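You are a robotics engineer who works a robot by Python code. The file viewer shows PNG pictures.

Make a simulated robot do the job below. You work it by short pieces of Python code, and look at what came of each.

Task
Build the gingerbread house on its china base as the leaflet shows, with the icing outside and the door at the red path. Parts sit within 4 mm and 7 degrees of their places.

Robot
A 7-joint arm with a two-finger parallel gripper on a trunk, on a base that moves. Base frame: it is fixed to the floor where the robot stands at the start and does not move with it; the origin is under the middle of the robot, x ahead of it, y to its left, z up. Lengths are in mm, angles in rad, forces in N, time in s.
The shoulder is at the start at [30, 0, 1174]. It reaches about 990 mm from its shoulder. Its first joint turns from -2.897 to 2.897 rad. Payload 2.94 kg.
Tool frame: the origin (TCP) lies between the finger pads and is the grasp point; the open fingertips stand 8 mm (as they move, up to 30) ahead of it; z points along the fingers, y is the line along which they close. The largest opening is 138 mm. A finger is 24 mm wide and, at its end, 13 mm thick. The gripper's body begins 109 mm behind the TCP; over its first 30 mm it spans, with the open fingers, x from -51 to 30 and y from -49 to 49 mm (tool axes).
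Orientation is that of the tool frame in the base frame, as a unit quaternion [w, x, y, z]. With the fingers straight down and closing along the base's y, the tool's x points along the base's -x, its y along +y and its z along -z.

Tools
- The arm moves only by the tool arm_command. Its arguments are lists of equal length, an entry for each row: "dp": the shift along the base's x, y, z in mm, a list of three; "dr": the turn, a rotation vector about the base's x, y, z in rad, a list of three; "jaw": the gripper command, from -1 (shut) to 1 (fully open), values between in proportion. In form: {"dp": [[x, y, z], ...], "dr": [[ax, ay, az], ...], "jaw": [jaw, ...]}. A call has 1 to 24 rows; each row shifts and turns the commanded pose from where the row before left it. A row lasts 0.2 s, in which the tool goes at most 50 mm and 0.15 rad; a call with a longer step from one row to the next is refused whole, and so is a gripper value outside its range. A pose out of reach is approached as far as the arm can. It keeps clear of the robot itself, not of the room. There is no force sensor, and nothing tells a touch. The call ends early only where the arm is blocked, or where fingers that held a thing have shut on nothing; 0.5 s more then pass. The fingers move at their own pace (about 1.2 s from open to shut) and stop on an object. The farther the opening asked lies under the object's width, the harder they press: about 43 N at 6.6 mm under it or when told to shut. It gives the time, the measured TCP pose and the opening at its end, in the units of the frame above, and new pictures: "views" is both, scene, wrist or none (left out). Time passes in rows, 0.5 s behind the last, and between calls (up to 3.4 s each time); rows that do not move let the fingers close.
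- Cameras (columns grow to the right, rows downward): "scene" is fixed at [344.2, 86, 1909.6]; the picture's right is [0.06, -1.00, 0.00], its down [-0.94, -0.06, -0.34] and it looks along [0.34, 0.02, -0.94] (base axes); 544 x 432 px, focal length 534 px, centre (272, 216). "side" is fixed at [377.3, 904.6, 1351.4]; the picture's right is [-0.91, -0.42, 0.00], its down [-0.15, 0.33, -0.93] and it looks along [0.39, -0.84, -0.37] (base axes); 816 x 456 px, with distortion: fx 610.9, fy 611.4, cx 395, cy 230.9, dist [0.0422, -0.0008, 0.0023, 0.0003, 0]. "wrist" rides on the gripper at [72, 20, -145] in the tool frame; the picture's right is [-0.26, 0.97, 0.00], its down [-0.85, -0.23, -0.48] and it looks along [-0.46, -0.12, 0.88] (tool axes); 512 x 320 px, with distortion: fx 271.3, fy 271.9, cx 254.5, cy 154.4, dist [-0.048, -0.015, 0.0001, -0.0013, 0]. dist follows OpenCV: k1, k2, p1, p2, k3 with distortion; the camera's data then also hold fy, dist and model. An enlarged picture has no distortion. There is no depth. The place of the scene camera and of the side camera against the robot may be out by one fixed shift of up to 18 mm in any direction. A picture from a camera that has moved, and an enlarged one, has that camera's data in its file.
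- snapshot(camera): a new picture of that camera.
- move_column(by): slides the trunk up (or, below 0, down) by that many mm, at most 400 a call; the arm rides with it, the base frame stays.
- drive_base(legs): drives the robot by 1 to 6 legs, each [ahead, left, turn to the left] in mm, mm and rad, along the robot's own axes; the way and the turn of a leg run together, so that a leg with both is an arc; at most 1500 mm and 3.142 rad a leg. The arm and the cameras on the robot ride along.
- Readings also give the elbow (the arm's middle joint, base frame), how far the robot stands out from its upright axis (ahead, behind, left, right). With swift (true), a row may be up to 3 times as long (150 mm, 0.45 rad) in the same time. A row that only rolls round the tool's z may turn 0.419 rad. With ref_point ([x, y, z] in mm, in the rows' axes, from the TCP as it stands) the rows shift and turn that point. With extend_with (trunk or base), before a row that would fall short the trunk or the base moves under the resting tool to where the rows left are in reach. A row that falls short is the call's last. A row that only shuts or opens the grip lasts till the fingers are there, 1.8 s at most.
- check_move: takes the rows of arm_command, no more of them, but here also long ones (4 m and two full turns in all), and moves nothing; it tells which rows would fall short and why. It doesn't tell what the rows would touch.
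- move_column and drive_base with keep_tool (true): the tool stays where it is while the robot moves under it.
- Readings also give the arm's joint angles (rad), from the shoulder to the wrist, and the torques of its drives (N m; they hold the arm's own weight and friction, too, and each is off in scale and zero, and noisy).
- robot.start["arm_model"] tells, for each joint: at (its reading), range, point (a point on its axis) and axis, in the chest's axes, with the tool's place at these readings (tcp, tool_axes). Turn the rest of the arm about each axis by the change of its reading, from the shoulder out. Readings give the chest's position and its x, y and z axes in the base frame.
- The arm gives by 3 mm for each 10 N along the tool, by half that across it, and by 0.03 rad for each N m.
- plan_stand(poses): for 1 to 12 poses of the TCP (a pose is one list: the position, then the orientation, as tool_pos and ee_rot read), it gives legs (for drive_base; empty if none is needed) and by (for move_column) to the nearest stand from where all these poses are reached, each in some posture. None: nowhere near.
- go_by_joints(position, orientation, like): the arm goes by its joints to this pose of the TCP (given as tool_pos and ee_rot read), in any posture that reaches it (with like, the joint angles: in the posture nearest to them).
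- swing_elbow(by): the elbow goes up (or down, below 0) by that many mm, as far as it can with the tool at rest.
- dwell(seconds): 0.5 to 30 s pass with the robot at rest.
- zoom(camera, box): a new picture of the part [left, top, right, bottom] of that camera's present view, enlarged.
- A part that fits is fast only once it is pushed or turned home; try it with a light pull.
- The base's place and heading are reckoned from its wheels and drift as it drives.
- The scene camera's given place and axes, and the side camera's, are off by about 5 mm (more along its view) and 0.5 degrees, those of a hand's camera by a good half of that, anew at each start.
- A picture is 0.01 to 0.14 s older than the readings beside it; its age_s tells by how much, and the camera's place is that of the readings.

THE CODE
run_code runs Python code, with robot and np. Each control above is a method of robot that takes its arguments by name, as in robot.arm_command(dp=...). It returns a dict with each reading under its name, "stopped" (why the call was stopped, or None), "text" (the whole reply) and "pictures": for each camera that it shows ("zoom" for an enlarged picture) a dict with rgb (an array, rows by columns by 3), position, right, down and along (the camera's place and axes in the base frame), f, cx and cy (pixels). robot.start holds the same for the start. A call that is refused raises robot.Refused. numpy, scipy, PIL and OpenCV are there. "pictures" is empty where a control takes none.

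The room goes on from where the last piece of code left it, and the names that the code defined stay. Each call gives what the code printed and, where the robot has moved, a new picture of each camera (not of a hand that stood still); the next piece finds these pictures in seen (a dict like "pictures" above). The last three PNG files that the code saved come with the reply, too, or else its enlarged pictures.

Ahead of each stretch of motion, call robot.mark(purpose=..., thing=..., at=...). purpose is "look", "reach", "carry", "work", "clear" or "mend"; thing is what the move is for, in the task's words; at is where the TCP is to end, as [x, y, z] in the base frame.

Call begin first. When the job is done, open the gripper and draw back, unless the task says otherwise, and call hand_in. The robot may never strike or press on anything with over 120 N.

Request:
begin()

```text
The code runs in /workdir/runs/start0.
t: 0.0
tool_pos: [427.2, -63.0, 1146.7]
ee_rot: [-0.001, -0.001, 1.0, 0.0]
opening: 138.0
joint angles: [0.323, 0.098, 0.176, 1.89, -0.019, 1.155, -0.14]
joint torques: [0.41, -10.33, 0.93, -7.89, 0.03, 0.04, -0.18]
elbow: [96.1, -15.3, 1531.2]
trunk travel left (down, up): [-395.0, 59.0]
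robot x, y, heading: [0.8, 1.8, -0.002]
stands out: [479.0, 283.0, 283.0, 283.0]
chest position: [-0.8, -0.5, 1173.1]
chest axes: [[1.0, 0.0, 0.0], [0.0, 1.0, 0.0], [0.0, 0.0, 1.0]]
at 0 s; pictures: scene, wrist, side
```

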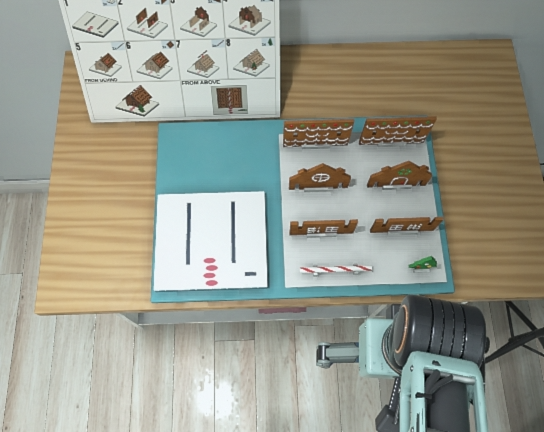

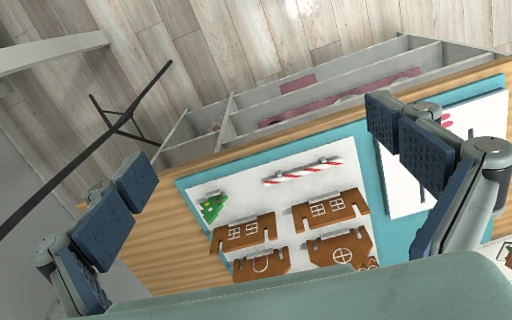

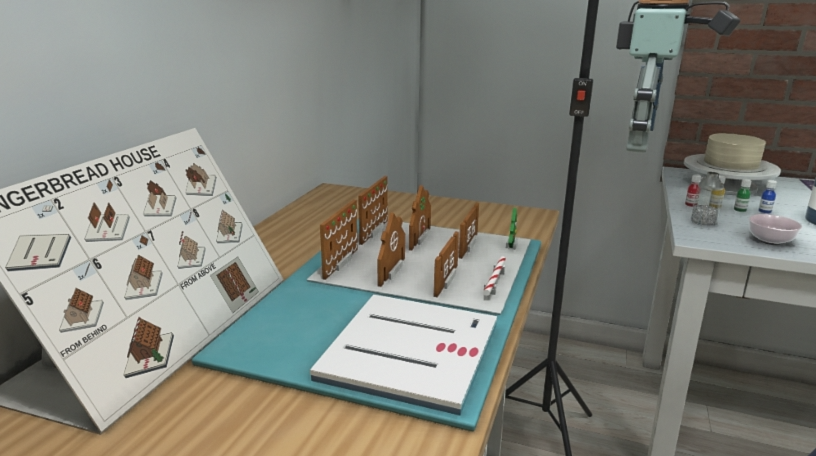

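```python
from PIL import Image
import cv2, json
print(robot.start.keys())
print(robot.start['arm_model'])
for k,v in robot.start['pictures'].items(): print(k,{a:(b if a!='rgb' else b.shape) for a,b in v.items()})
def Z(cam,box,name=None):
    r=robot.zoom(camera=cam,box=list(box)); p=r['pictures']['zoom']
    if name: Image.fromarray(p['rgb']).save(name+'.png')
    return p
p=Z('scene',[60,0,290,130],'a'); print({a:(b if a!='rgb' else b.shape) for a,b in p.items()})
p=Z('side',[0,120,290,440],'b')
```

```text
dict_keys(['stopped', 'text', 't', 'tool_pos', 'ee_rot', 'opening', 'joint angles', 'joint torques', 'elbow', 'trunk travel left (down, up)', 'robot x, y, heading', 'stands out', 'chest position', 'chest axes', 'pictures', 'arm_model'])
{'at': [0.32306, 0.09844, 0.1768, 1.89002, -0.01902, 1.15454, -0.13945], 'range': [[-2.86234, 2.86234], [-1.46608, 2.05949], [-2.56563, 2.56563], [0.03491, 2.56563], [-2.86234, 2.86234], [-2.00713, 2.00713], [-3.00197, 3.00197]], 'point': [[30.0, 0.0, -140.0], [30.0, 0.0, 0.0], [40.1, -3.4, 107.5], [97.2, -16.2, 355.0], [212.3, -33.0, 341.0], [427.9, -63.2, 244.8], [427.9, -63.2, 174.8]], 'axis': [[0.0, 0.0, -1.0], [0.3175, 0.9483, 0.0], [0.0932, -0.0312, 0.9952], [0.1465, 0.9891, 0.0173], [0.9058, -0.1271, -0.4042], [0.139, 0.9903, -0.0001], [0.0001, -0.0001, -1.0]], 'slides': [False, False, False, False, False, False, False], 'tcp': [427.9, -63.3, -27.2], 'tool_axes': [[-1.0, 0.0, -0.0001], [0.0, 1.0, -0.0001], [0.0001, -0.0001, -1.0]]}
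scene {'position': array([ 344.2,   86. , 1909.6]), 'right': array([ 0.0643, -0.9979,  0.    ]), 'down': array([-0.9384, -0.0605, -0.3402]), 'along': array([ 0.3394,  0.0219, -0.9404]), 'f': 533.6, 'cx': 272.0, 'cy': 216.0, 'age_s': 0.122, 'rgb': (432, 544, 3)}
wrist {'position': array([ 357. ,  -43.7, 1292.2]), 'right': array([2.621e-01, 9.651e-01, 4.000e-04]), 'down': array([ 0.8486, -0.2307,  0.4759]), 'along': array([ 0.4594, -0.1244, -0.8794]), 'f': 271.3, 'cx': 254.5, 'cy': 154.4, 'fy': 271.9, 'dist': array([-0.048 , -0.015 ,  0.0001, -0.0013,  0.    ]), 'model': 'radial', 'age_s': 0.041, 'rgb': (320, 512, 3)}
side {'position': array([ 377.3,  904.6, 1351.4]), 'right': array([-0.9077, -0.4196,  0.    ]), 'down': array([-0.1534,  0.3318, -0.9308]), 'along': array([ 0.3906, -0.8449, -0.3655]), 'f': 610.9, 'cx': 395.0, 'cy': 230.9, 'fy': 611.4, 'dist': array([ 0.0422, -0.0008,  0.0023,  0.0003,  0.    ]), 'model': 'radial', 'age_s': 0.077, 'rgb': (456, 816, 3)}
{'position': array([ 344.2,   86. , 1909.6]), 'right': array([ 0.0643, -0.9979,  0.    ]), 'down': array([-0.9384, -0.0605, -0.3402]), 'along': array([ 0.3394,  0.0219, -0.9404]), 'f': 1262.2, 'cx': 501.4, 'cy': 510.9, 'age_s': 0.122, 'rgb': (432, 544, 3)}
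at 0 s; pictures: a.png, b.png
```

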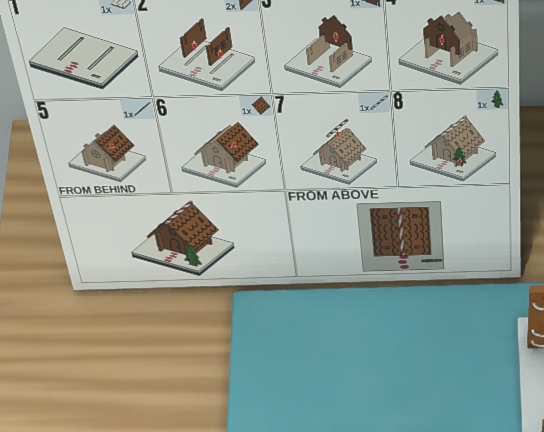

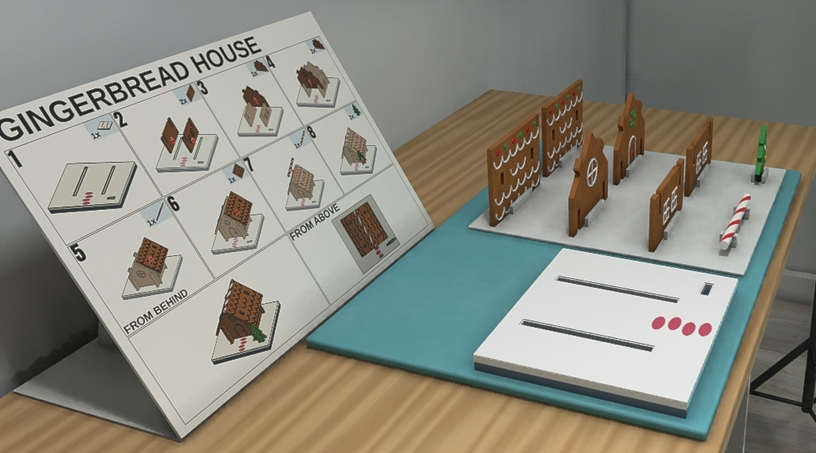

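```python
def ZZ(cam,boxes,name,cols=2):
    ims=[Z(cam,b)['rgb'] for b in boxes]
    while len(ims)%cols: ims.append(np.zeros_like(ims[0]))
    rows=[np.hstack(ims[i:i+cols]) for i in range(0,len(ims),cols)]
    Image.fromarray(np.vstack(rows)).save(name+'.png')
ZZ('scene',[[120,0,174,43],[172,0,226,43],[222,0,276,43],[78,40,132,83]],'a')
ZZ('scene',[[128,40,182,83],[176,38,230,81],[224,36,278,79],[108,78,162,121]],'b')
ZZ('scene',[[204,78,258,121],[68,0,122,43]],'c')
```

```text
at 0 s; pictures: a.png, b.png, c.png
```

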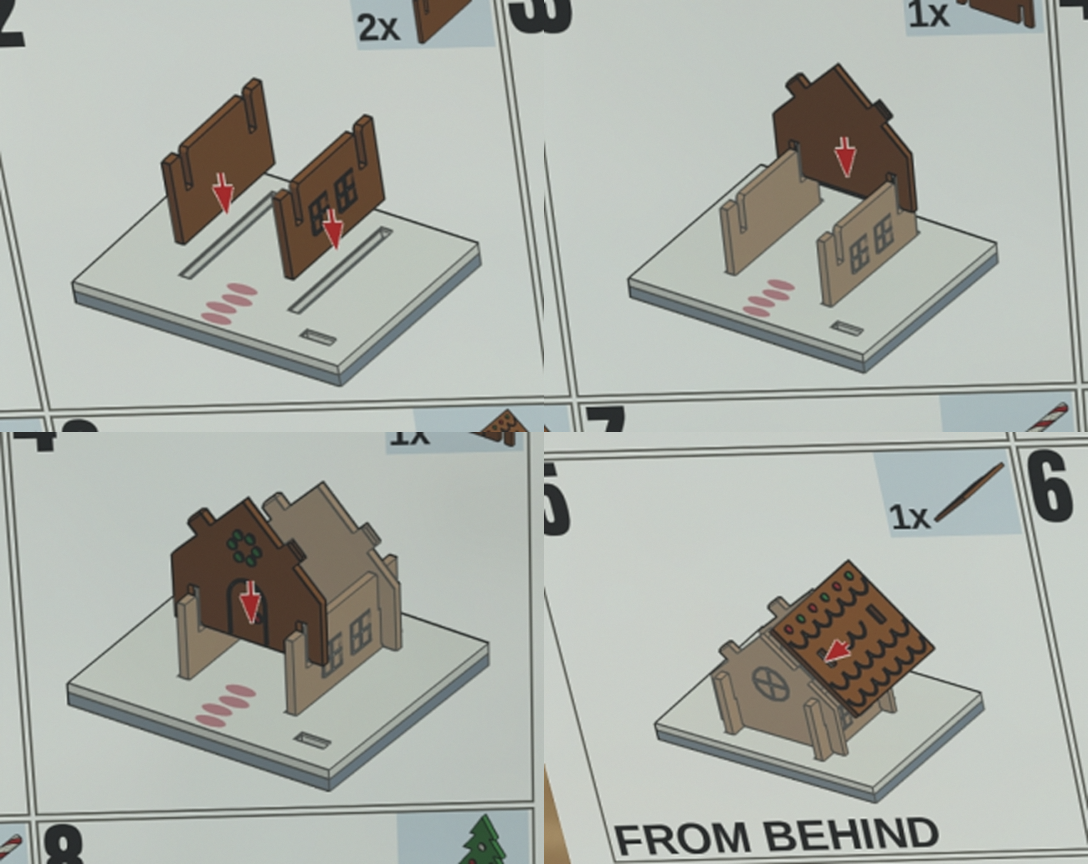

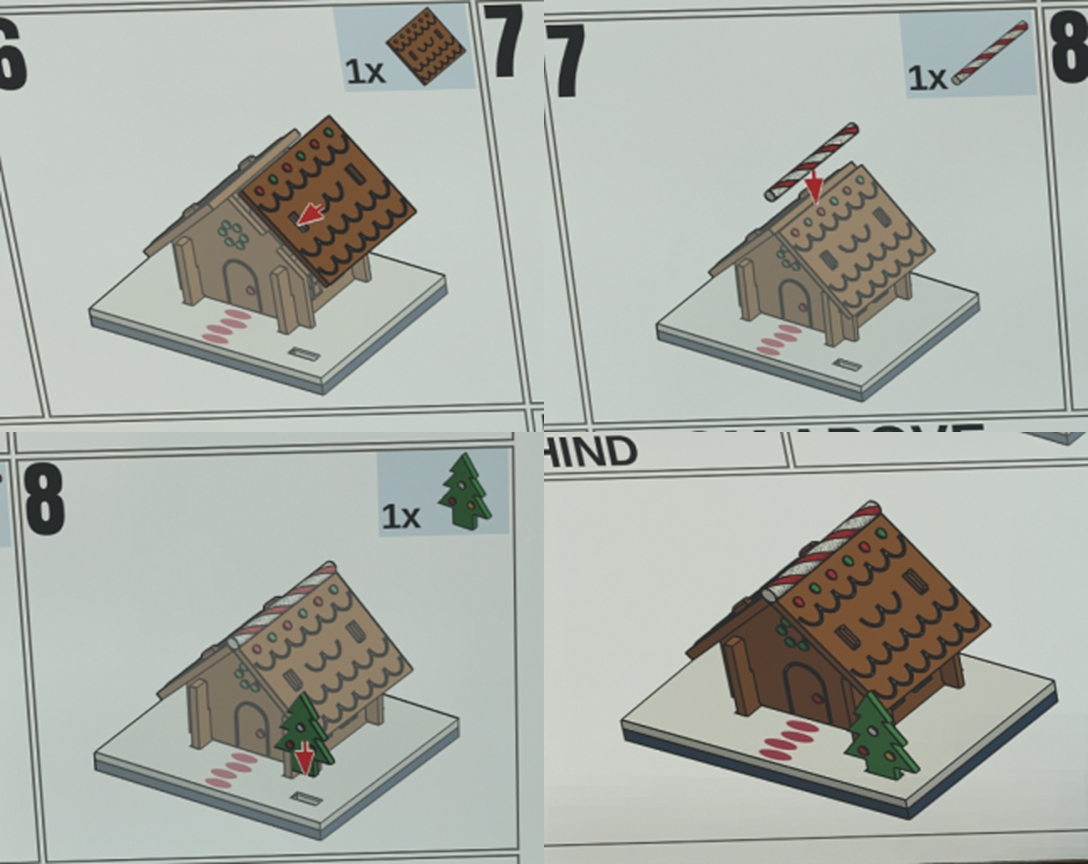

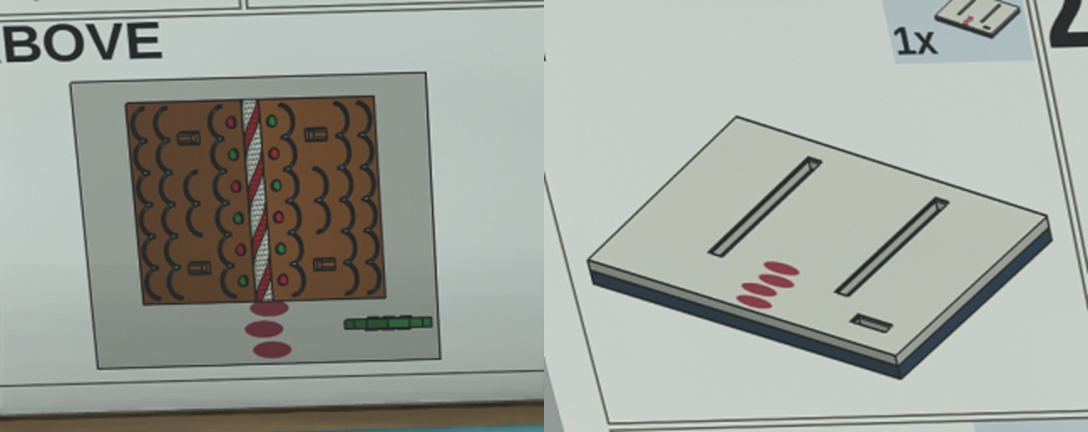

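```python
ZZ('scene',[[275,105,365,177],[352,105,442,177],[278,145,368,217],[355,145,445,217]],'a')
ZZ('scene',[[280,195,370,267],[360,195,450,267],[290,230,380,302],[380,230,470,302]],'b')
ZZ('scene',[[145,185,235,257],[190,185,280,257],[145,230,235,302],[190,230,280,302]],'c')
```

```text
at 0 s; pictures: a.png, b.png, c.png
```

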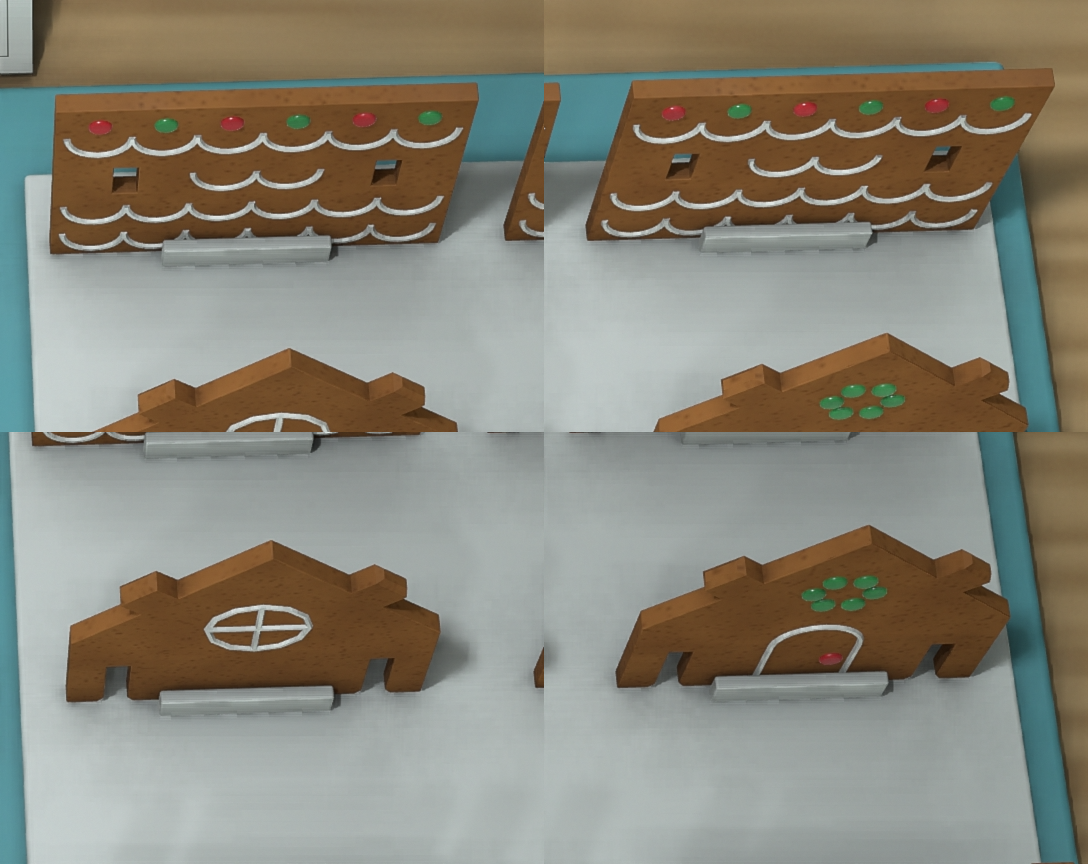

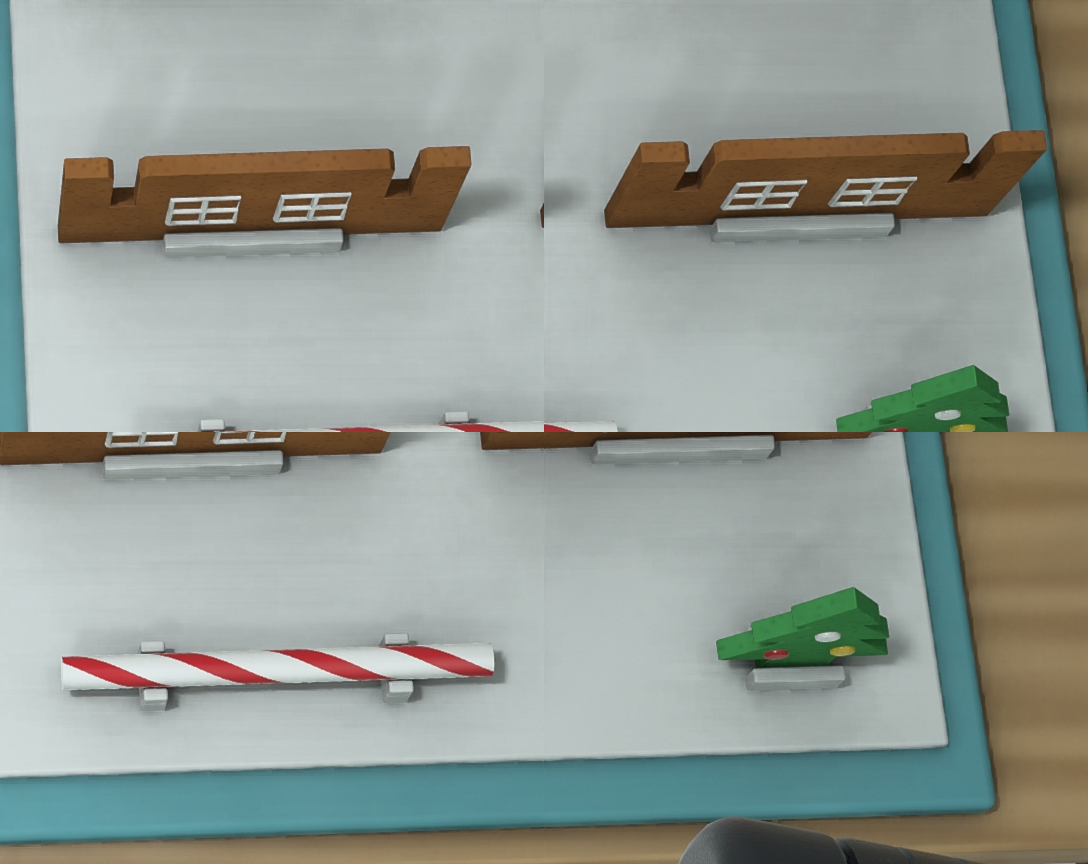

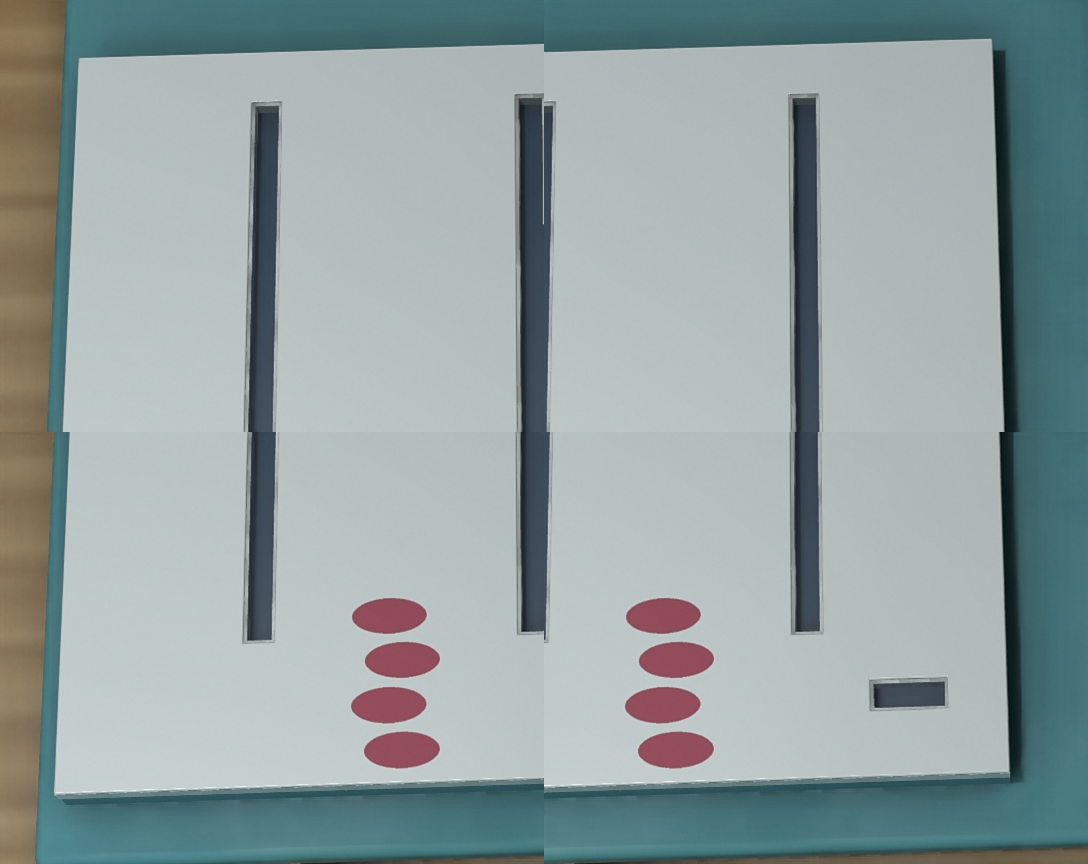

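```python
ZZ('side',[[300,165,500,290],[390,190,570,305]],'a',1)
ZZ('side',[[300,285,520,420],[300,195,436,290]],'b',1)
```

```text
at 0 s; pictures: a.png, b.png
```

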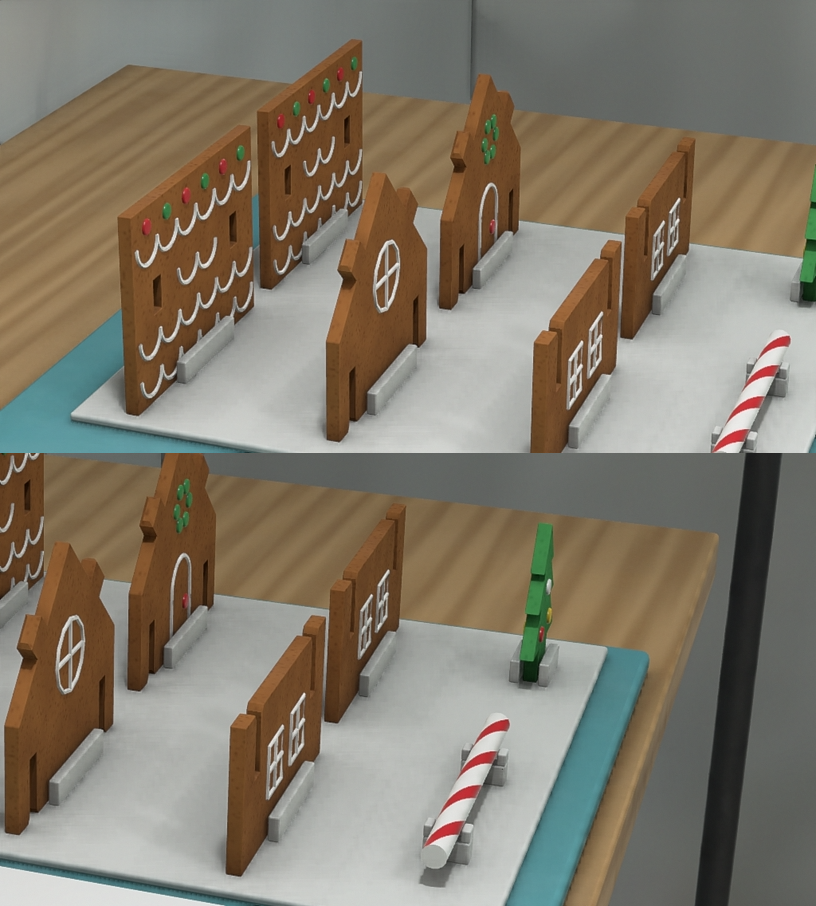

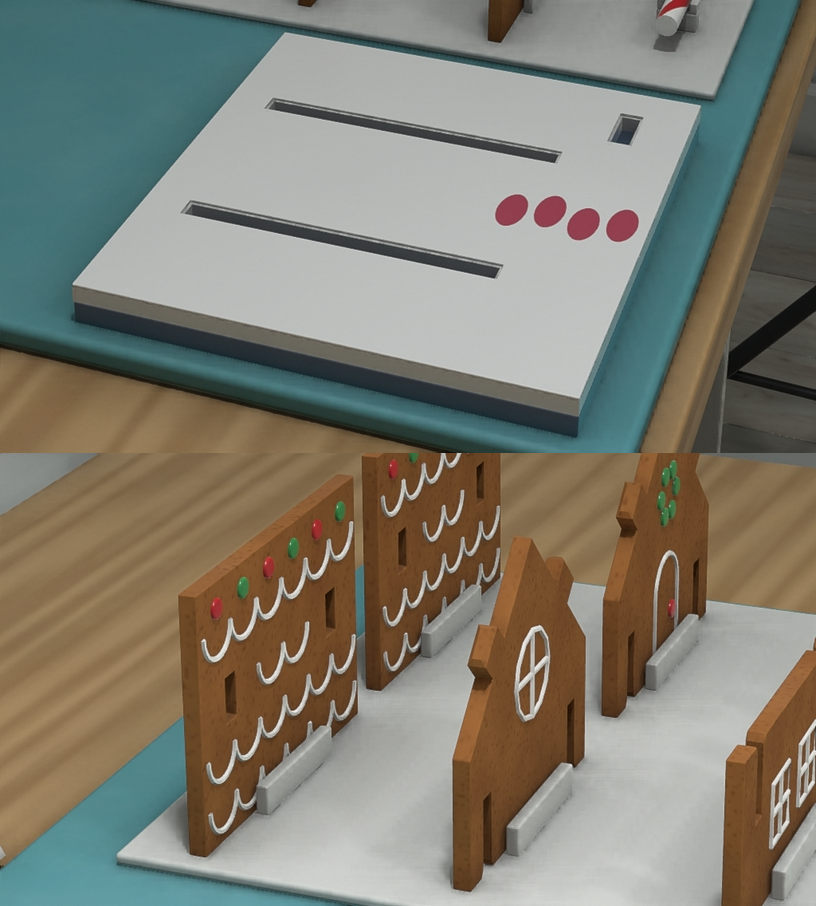

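```python
from scipy.spatial.transform import Rotation as Rot
from scipy.optimize import least_squares
from scipy import ndimage as ndi
np.set_printoptions(precision=2,suppress=True,linewidth=160)
ZS={}
def zz(name,cam,box):
    p=Z(cam,box); p['cam']=cam; ZS[name]=p; return p
def show(p,name,s=2,crop=None,grid=True,gain=1.0):
    im=p['rgb'] if isinstance(p,dict) else p
    x0=y0=0
    if crop: x0,y0,x1,y1=crop; im=im[y0:y1,x0:x1]
    im=cv2.resize(im,None,fx=s,fy=s,interpolation=cv2.INTER_CUBIC)
    if gain!=1: im=np.clip(255*(im/255.)**(1/gain),0,255).astype(np.uint8)
    Image.fromarray(im).save(name+'.png')
def ray(p,uv):
    x=(uv[0]-p['cx'])/p['f']; y=(uv[1]-p['cy'])/p.get('fy',p['f'])
    if 'dist' in p:
        x,y=cv2.undistortPoints(np.array([[[x,y]]],float),np.eye(3),np.array(p['dist'],float))[0,0]
    d=x*p['right']+y*p['down']+p['along']; return np.array(p['position'],float),d/np.linalg.norm(d)
def tri(*rs):
    A=np.zeros((3,3));b=np.zeros(3)
    for o,d in rs:
        M=np.eye(3)-np.outer(d,d);A+=M;b+=M@o
    X=np.linalg.solve(A,b)
    return X,[np.linalg.norm(np.cross(X-o,d)) for o,d in rs]
for n,b in dict(sR1=[275,105,365,177],sR2=[352,105,442,177],sG1=[278,145,368,217],sG2=[355,145,445,217],sW1=[280,195,370,267],sW2=[360,195,450,267],sC=[290,230,380,302],sT=[380,230,470,302],sB1=[145,185,235,257],sB2=[190,185,280,257],sB3=[145,230,235,302],sB4=[190,230,280,302]).items(): zz(n,'scene',b)
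for n,b in dict(dB1=[300,325,436,401],dB2=[360,285,496,361],dB3=[385,345,521,421],dR=[300,170,436,246],dR2=[300,215,436,291],dG=[370,180,506,256],dW=[400,225,536,301],dT=[430,195,566,271],dC=[430,245,566,321]).items(): zz(n,'side',b)
for n in ['sR1','dB1']: print({a:(b if a!='rgb' else b.shape) for a,b in ZS[n].items()})
show(ZS['dB1'],'a',1);show(ZS['dB2'],'b',1);show(ZS['dB3'],'c',1)
```

```text
{'position': array([ 344.2,   86. , 1909.6]), 'right': array([ 0.06, -1.  ,  0.  ]), 'down': array([-0.94, -0.06, -0.34]), 'along': array([ 0.34,  0.02, -0.94]), 'f': 3201.8, 'cx': -16.0, 'cy': 666.0, 'age_s': 0.122, 'rgb': (432, 544, 3), 'cam': 'scene'}
{'position': array([ 377.3,  904.6, 1351.4]), 'right': array([-0.91, -0.42,  0.  ]), 'down': array([-0.15,  0.33, -0.93]), 'along': array([ 0.39, -0.84, -0.37]), 'f': 3667.3, 'cx': 569.4, 'cy': -562.7, 'age_s': 0.077, 'rgb': (453, 816, 3), 'cam': 'side'}
at 0 s; pictures: a.png, b.png, c.png
```

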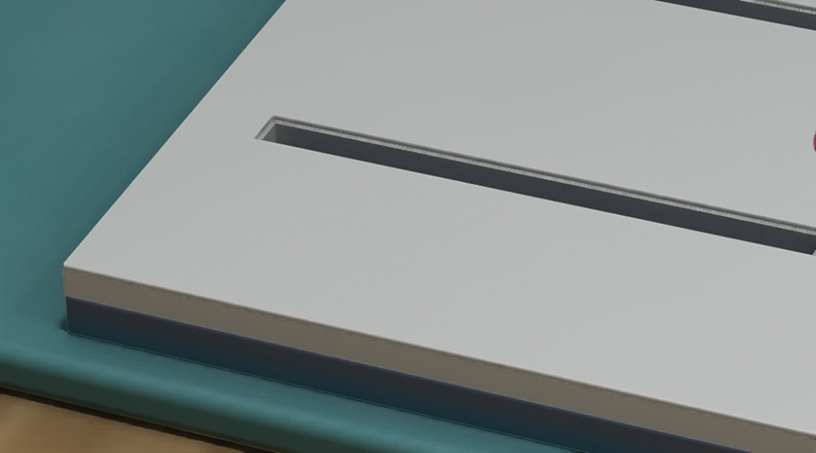

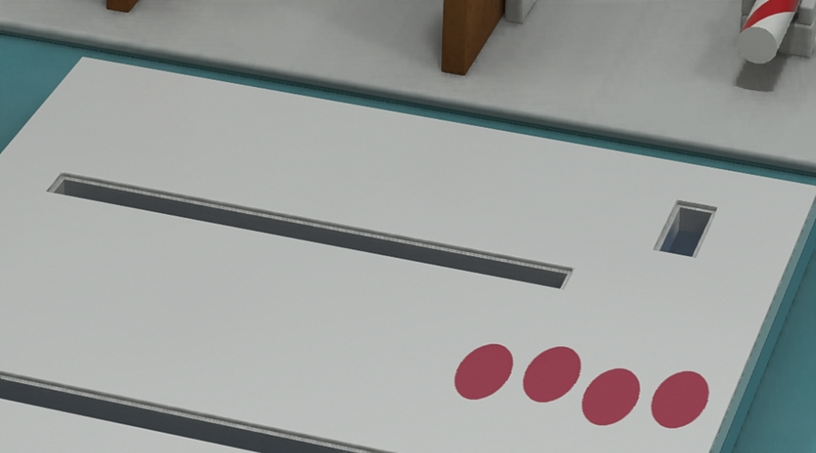

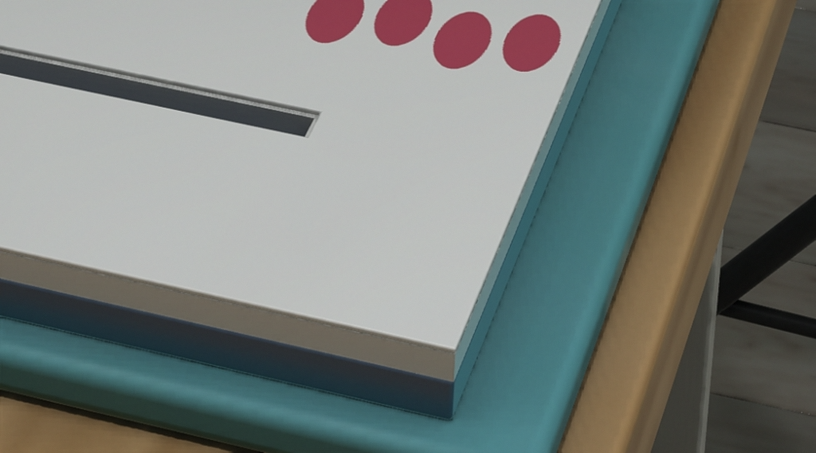

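```python
def stack(names,out,cols=1):
    ims=[ZS[n]['rgb'] for n in names]
    while len(ims)%cols: ims.append(np.zeros_like(ims[0]))
    Image.fromarray(np.vstack([np.hstack(ims[i:i+cols]) for i in range(0,len(ims),cols)])).save(out+'.png')
stack(['dR','dR2'],'a');stack(['dG','dW'],'b');stack(['dT','dC'],'c')
```

```text
at 0 s; pictures: a.png, b.png, c.png
```

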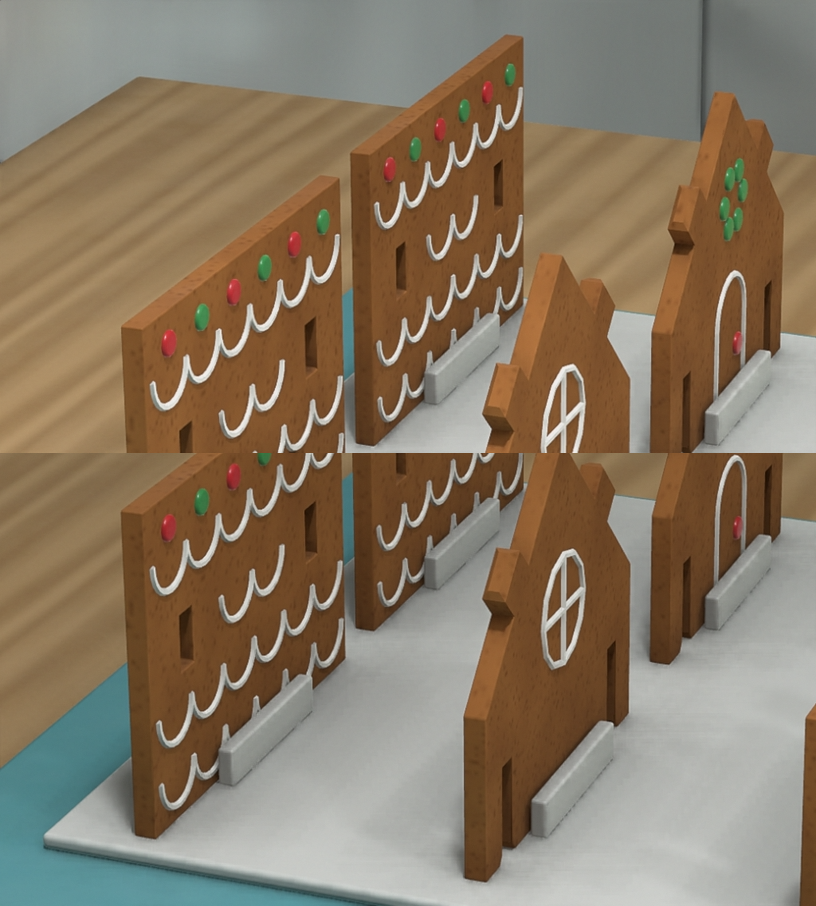

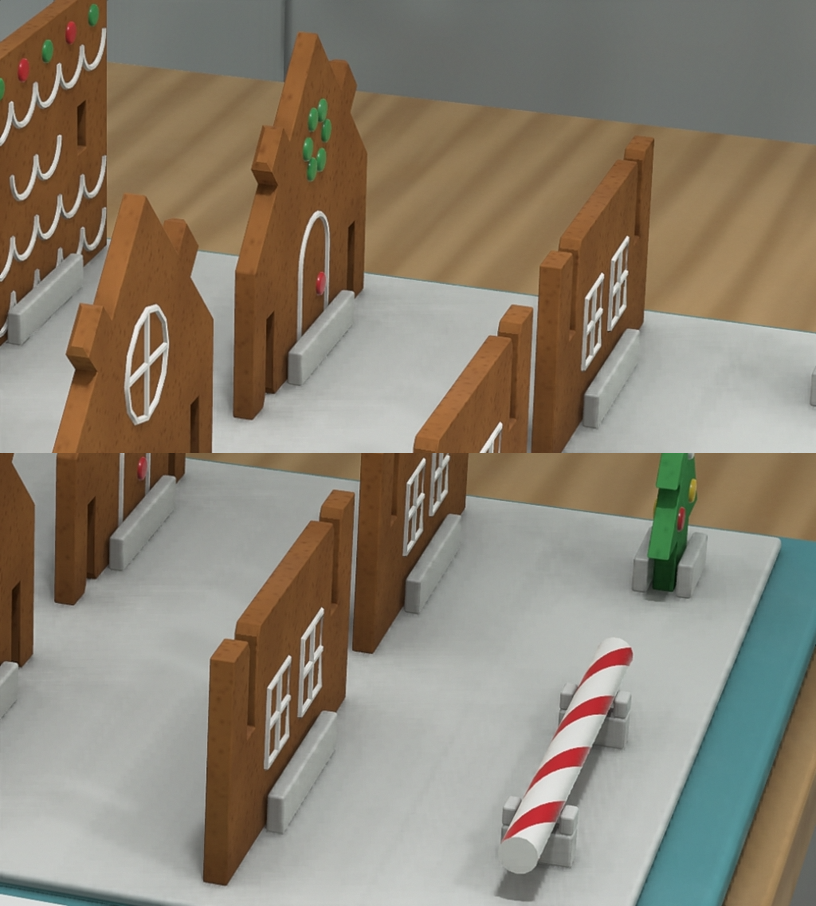

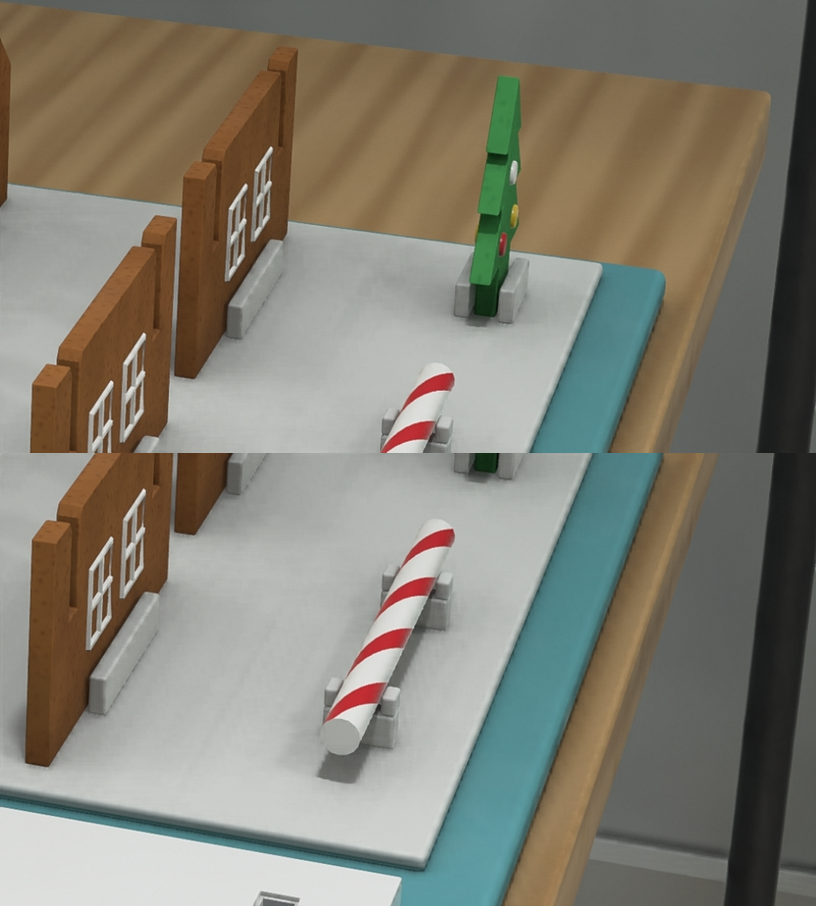

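```python
OBS={
'B_fl':[('sB1',79,58),('dB1',63.5,264)],
'B_fr':[('sB2',448,39),('dB2',83,57)],
'B_nl':[('sB3',54.5,361),('dB3',456,349)],
'B_nr':[('sB4',465.5,340),('dC',401.5,425)],
'SL_fl':[('sB1',251,102),('dB1',254,138)],
'SL_fr':[('sB1',282,101),('dB1',273,116)],
'SL_nl':[('sB3',242,211.5),('dB3',309,137)],
'SL_nr':[('sB3',275,210.5),('dB3',322,112)],
'SR_fl':[('sB2',244.5,94),('dB2',46,191)],
'SR_fr':[('sB2',275,93),('dB2',62,173)],
'SR_nl':[('sB4',247,203),('dB2',564,289)],
'SR_nr':[('sB4',279.5,202),('dB2',574,268)],
'ST_fl':[('sB4',325,247),('dB2',653,251)],
'ST_fr':[('sB4',403.5,245),('dB2',677,200)],
'ST_nr':[('sB4',404.5,277),('dB2',718,207)],
'ST_nl':[('sB4',325.5,279),('dB2',696,258)],
'R1_tlf':[('sR1',55.5,95),('dR',121.5,326)],
'R1_tln':[('sR1',55,113),('dR',141,329)],
'R1_trf':[('sR1',477,82.5),('dR',323,176)],
'R1_trn':[('sR1',479,100),('dR',340,178.5)],
'R1_bln':[('sR1',50,254),('dR2',155,385)],
'R1_brn':[('sR1',439,243),('dR2',345,206)],
'R2_tlf':[('sR2',88.5,81),('dR',351,152)],
'R2_tln':[('sR2',89,98),('dR',368,154)],
'R2_trf':[('sR2',508,68),('dR',508,35)],
'R2_trn':[('sR2',510.5,85.5),('dR',523.5,37)],
'R2_bln':[('sR2',43,240),('dR2',373,177)],
'G1_apf':[('sG1',272,109),('dR',541,254)],
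'G1_apn':[('sG1',273,129),('dR',561,256)],
'G1_bln':[('sG1',66,270),('dR2',487,428)],
'G1_brn':[('sG1',421,260),('dR2',629,263)],
'G1_eln':[('sG1',70,213),('dR2',486,266)],
'G2_apf':[('sG2',325,93),('dR',716,92)],
'G2_apn':[('sG2',328,113),('dR',735,94)],
'G2_bln':[('sG2',73.5,256),('dR2',670,210)],
'W1_tlf':[('sW1',64,158.5),('dW',210,202)],
'W1_tln':[('sW1',63.5,179),('dW',234,206)],
'W1_trf':[('sW1',469.5,146),('dW',333,37)],
'W1_trn':[('sW1',471.5,167),('dW',354.5,40)],
'W1_bln':[('sW1',58,243),('dW',226,431)],
'W2_tlf':[('sW2',95,143),('dT',183,177)],
'W2_tln':[('sW2',96,164),('dT',204,179)],
'W2_trf':[('sW2',499,130),('dT',278,46)],
'W2_trn':[('sW2',502.5,151),('dT',298,48)],
'W2_bln':[('sW2',62,228),('dT',194,377)],
'T_apf':[('sT',310,155),('dT',498,76)],
'T_apn':[('sT',314,177),('dT',519,78)],
'C_l':[('sC',62.5,241),('dC',341,283)],
}
P={}
for k,o in OBS.items():
    X,e=tri(*[ray(ZS[n],(u,v)) for n,u,v in o]);P[k]=X;print(k,X,np.round(e[0],2))
```

```text
B_fl [746.71 347.49 900.04] 6.69
B_fr [766.93 130.08 900.11] 5.92
B_nl [551.   327.86 896.82] 7.06
B_nr [570.82 110.17 897.41] 6.14
SL_fl [734.53 286.91 899.78] 6.62
SL_fr [735.59 276.47 899.4 ] 6.5
SL_nl [603.35 273.76 898.  ] 6.8
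SL_nr [604.45 263.13 897.59] 6.78
SR_fl [742.82 197.74 899.83] 6.27
SR_fr [743.81 187.42 899.51] 6.1
SR_nl [611.51 184.52 898.07] 6.37
SR_nr [612.65 174.01 897.82] 6.44
ST_fl [598.43 157.86 897.55] 6.18
ST_fr [600.64 132.47 897.99] 6.2
ST_nr [590.26 131.35 897.89] 6.34
ST_nl [587.89 156.78 897.65] 6.22
R1_tlf [881.57  98.52 989.32] 5.24
R1_tln [875.15  98.36 989.31] 5.47
R1_trf [893.64 -39.41 990.1 ] 4.3
R1_trn [887.72 -40.12 989.75] 4.62
R1_bln [875.29  97.99 889.68] 5.7
R1_brn [888.01 -40.37 889.7 ] 5.17
R2_tlf [896.09 -63.32 990.3 ] 4.71
R2_tln [889.91 -63.47 990.37] 4.88
R2_trf [ 907.98 -200.53  991.41] 3.67
R2_trn [ 901.97 -201.13  991.14] 3.96
R2_bln [890.21 -63.73 890.53] 5.1
G1_apf [790.13  19.37 998.83] 5.14
G1_apn [783.64  18.92 998.89] 5.54
G1_bln [778.    80.32 888.62] 5.65
G1_brn [789.47 -42.44 887.61] 5.06
G1_eln [777.7   80.51 938.41] 5.73
G2_apf [ 804.4  -142.16 1000.32] 4.23
G2_apn [ 797.83 -142.95 1000.19] 4.46
G2_bln [792.6  -81.7  889.65] 5.02
W1_tlf [686.22  73.96 954.55] 5.77
W1_tln [679.42  73.75 954.58] 5.84
W1_trf [698.   -54.33 954.27] 5.01
W1_trn [691.29 -55.03 954.1 ] 5.24
W1_bln [679.88  73.4  887.42] 5.93
W2_tlf [700.95 -87.68 954.55] 4.9
W2_tln [694.06 -87.91 954.84] 5.15
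W2_trf [ 712.39 -215.36  955.91] 4.25
W2_trn [ 705.52 -216.14  955.9 ] 4.39
W2_bln [694.58 -88.63 888.56] 5.28
T_apf [ 630.6  -187.79  966.12] 4.37
T_apn [ 623.87 -188.76  966.09] 4.53
C_l [605.95  48.7  901.15] 5.59
at 0 s; pictures: none, as the robot has not moved
```

```python
import time, os
print(os.cpu_count())
SZ={'scene':(544,432),'side':(816,456),'wrist':(512,320)}
def big(cam,box,s=4):
    W,H=SZ[cam]; w,h=W/s,H/s
    l,t,r,b=box
    nx=max(1,int(np.ceil((r-l-2)/(w-2))));ny=max(1,int(np.ceil((b-t-2)/(h-2))))
    xs=np.linspace(l,max(l,r-w),nx);ys=np.linspace(t,max(t,b-h),ny)
    tiles=[]
    for y in ys:
        for x in xs:
            x=min(max(0,round(x)),int(W-w));y=min(max(0,round(y)),int(H-h))
            tiles.append(Z(cam,[x,y,x+w,y+h]))
    f=tiles[0]['f']
    x0=min(-p['cx']*f/p['f'] for p in tiles);y0=min(-p['cy']*f/p['f'] for p in tiles)
    x1=max((p['rgb'].shape[1]-p['cx'])*f/p['f'] for p in tiles);y1=max((p['rgb'].shape[0]-p['cy'])*f/p['f'] for p in tiles)
    WW,HH=int(x1-x0),int(y1-y0)
    acc=np.zeros((HH,WW,3),np.float32);wt=np.zeros((HH,WW),np.float32)
    for p in tiles:
        k=f/p['f'];hh,ww=p['rgb'].shape[:2]
        M=np.array([[k,0,(0.5-p['cx'])*k-x0-0.5],[0,k,(0.5-p['cy'])*k-y0-0.5]])
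        m=np.minimum(np.minimum(np.arange(ww)+.1,ww-np.arange(ww)-.9)[None,:],np.minimum(np.arange(hh)+.1,hh-np.arange(hh)-.9)[:,None]).astype(np.float32)
        m=cv2.warpAffine(m,M,(WW,HH));a=cv2.warpAffine(p['rgb'].astype(np.float32),M,(WW,HH),flags=cv2.INTER_CUBIC,borderMode=cv2.BORDER_REPLICATE)
        acc+=a*m[...,None];wt+=m
    q={k:v for k,v in tiles[0].items() if k!='rgb'}
    q.update(rgb=np.clip(acc/np.maximum(wt,1e-6)[...,None],0,255).astype(np.uint8),cx=-x0,cy=-y0,cam=cam,valid=wt>0.5,fs=[p['f'] for p in tiles])
    return q
t0=time.time()
IM={}
IM['w0']=big('wrist',[170,90,470,285],4);print(time.time()-t0,IM['w0']['fs'],IM['w0']['rgb'].shape,IM['w0'].keys())
show(IM['w0'],'a',1)
```

```text
2
2.5942018032073975 [1079.2, 1066.5, 1003.8, 1077.6, 1065.0, 1001.0, 1059.5, 1040.0, 976.0] (828, 1260, 3) dict_keys(['position', 'right', 'down', 'along', 'f', 'cx', 'cy', 'age_s', 'rgb', 'cam', 'valid', 'fs'])
at 0 s; pictures: a.png
```

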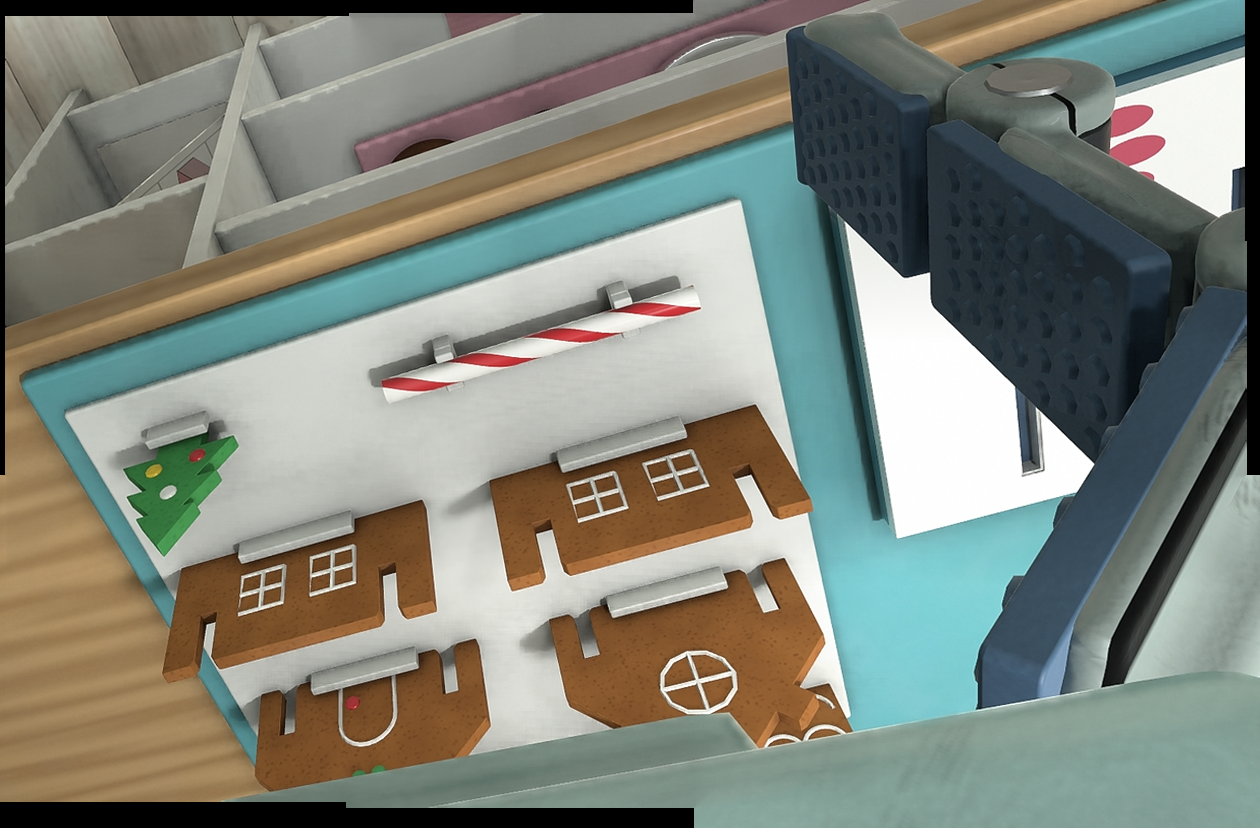

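```python
t0=time.time()
IM['s0']=big('scene',[145,108,460,300],6)
IM['d0']=big('side',[300,168,545,420],6)
IM['dg0']=big('side',[600,0,745,160],6)
IM['sg0']=big('scene',[300,285,500,400],4)
IM['wg0']=big('wrist',[0,60,512,320],2)
print(time.time()-t0,[IM[k]['rgb'].shape for k in IM])
show(IM['dg0'],'a',1);show(IM['sg0'],'b',1);show(IM['wg0'],'c',1)
r=robot.snapshot(camera='wrist');print(r['text'],r.keys())
```

```text
12.631990194320679 [(828, 1260, 3), (1151, 1887, 3), (1493, 1464, 3), (945, 870, 3), (460, 800, 3), (542, 1077, 3)]
taken dict_keys(['stopped', 'text', 'taken', 'pictures'])
at 0 s; pictures: a.png, b.png, c.png
```

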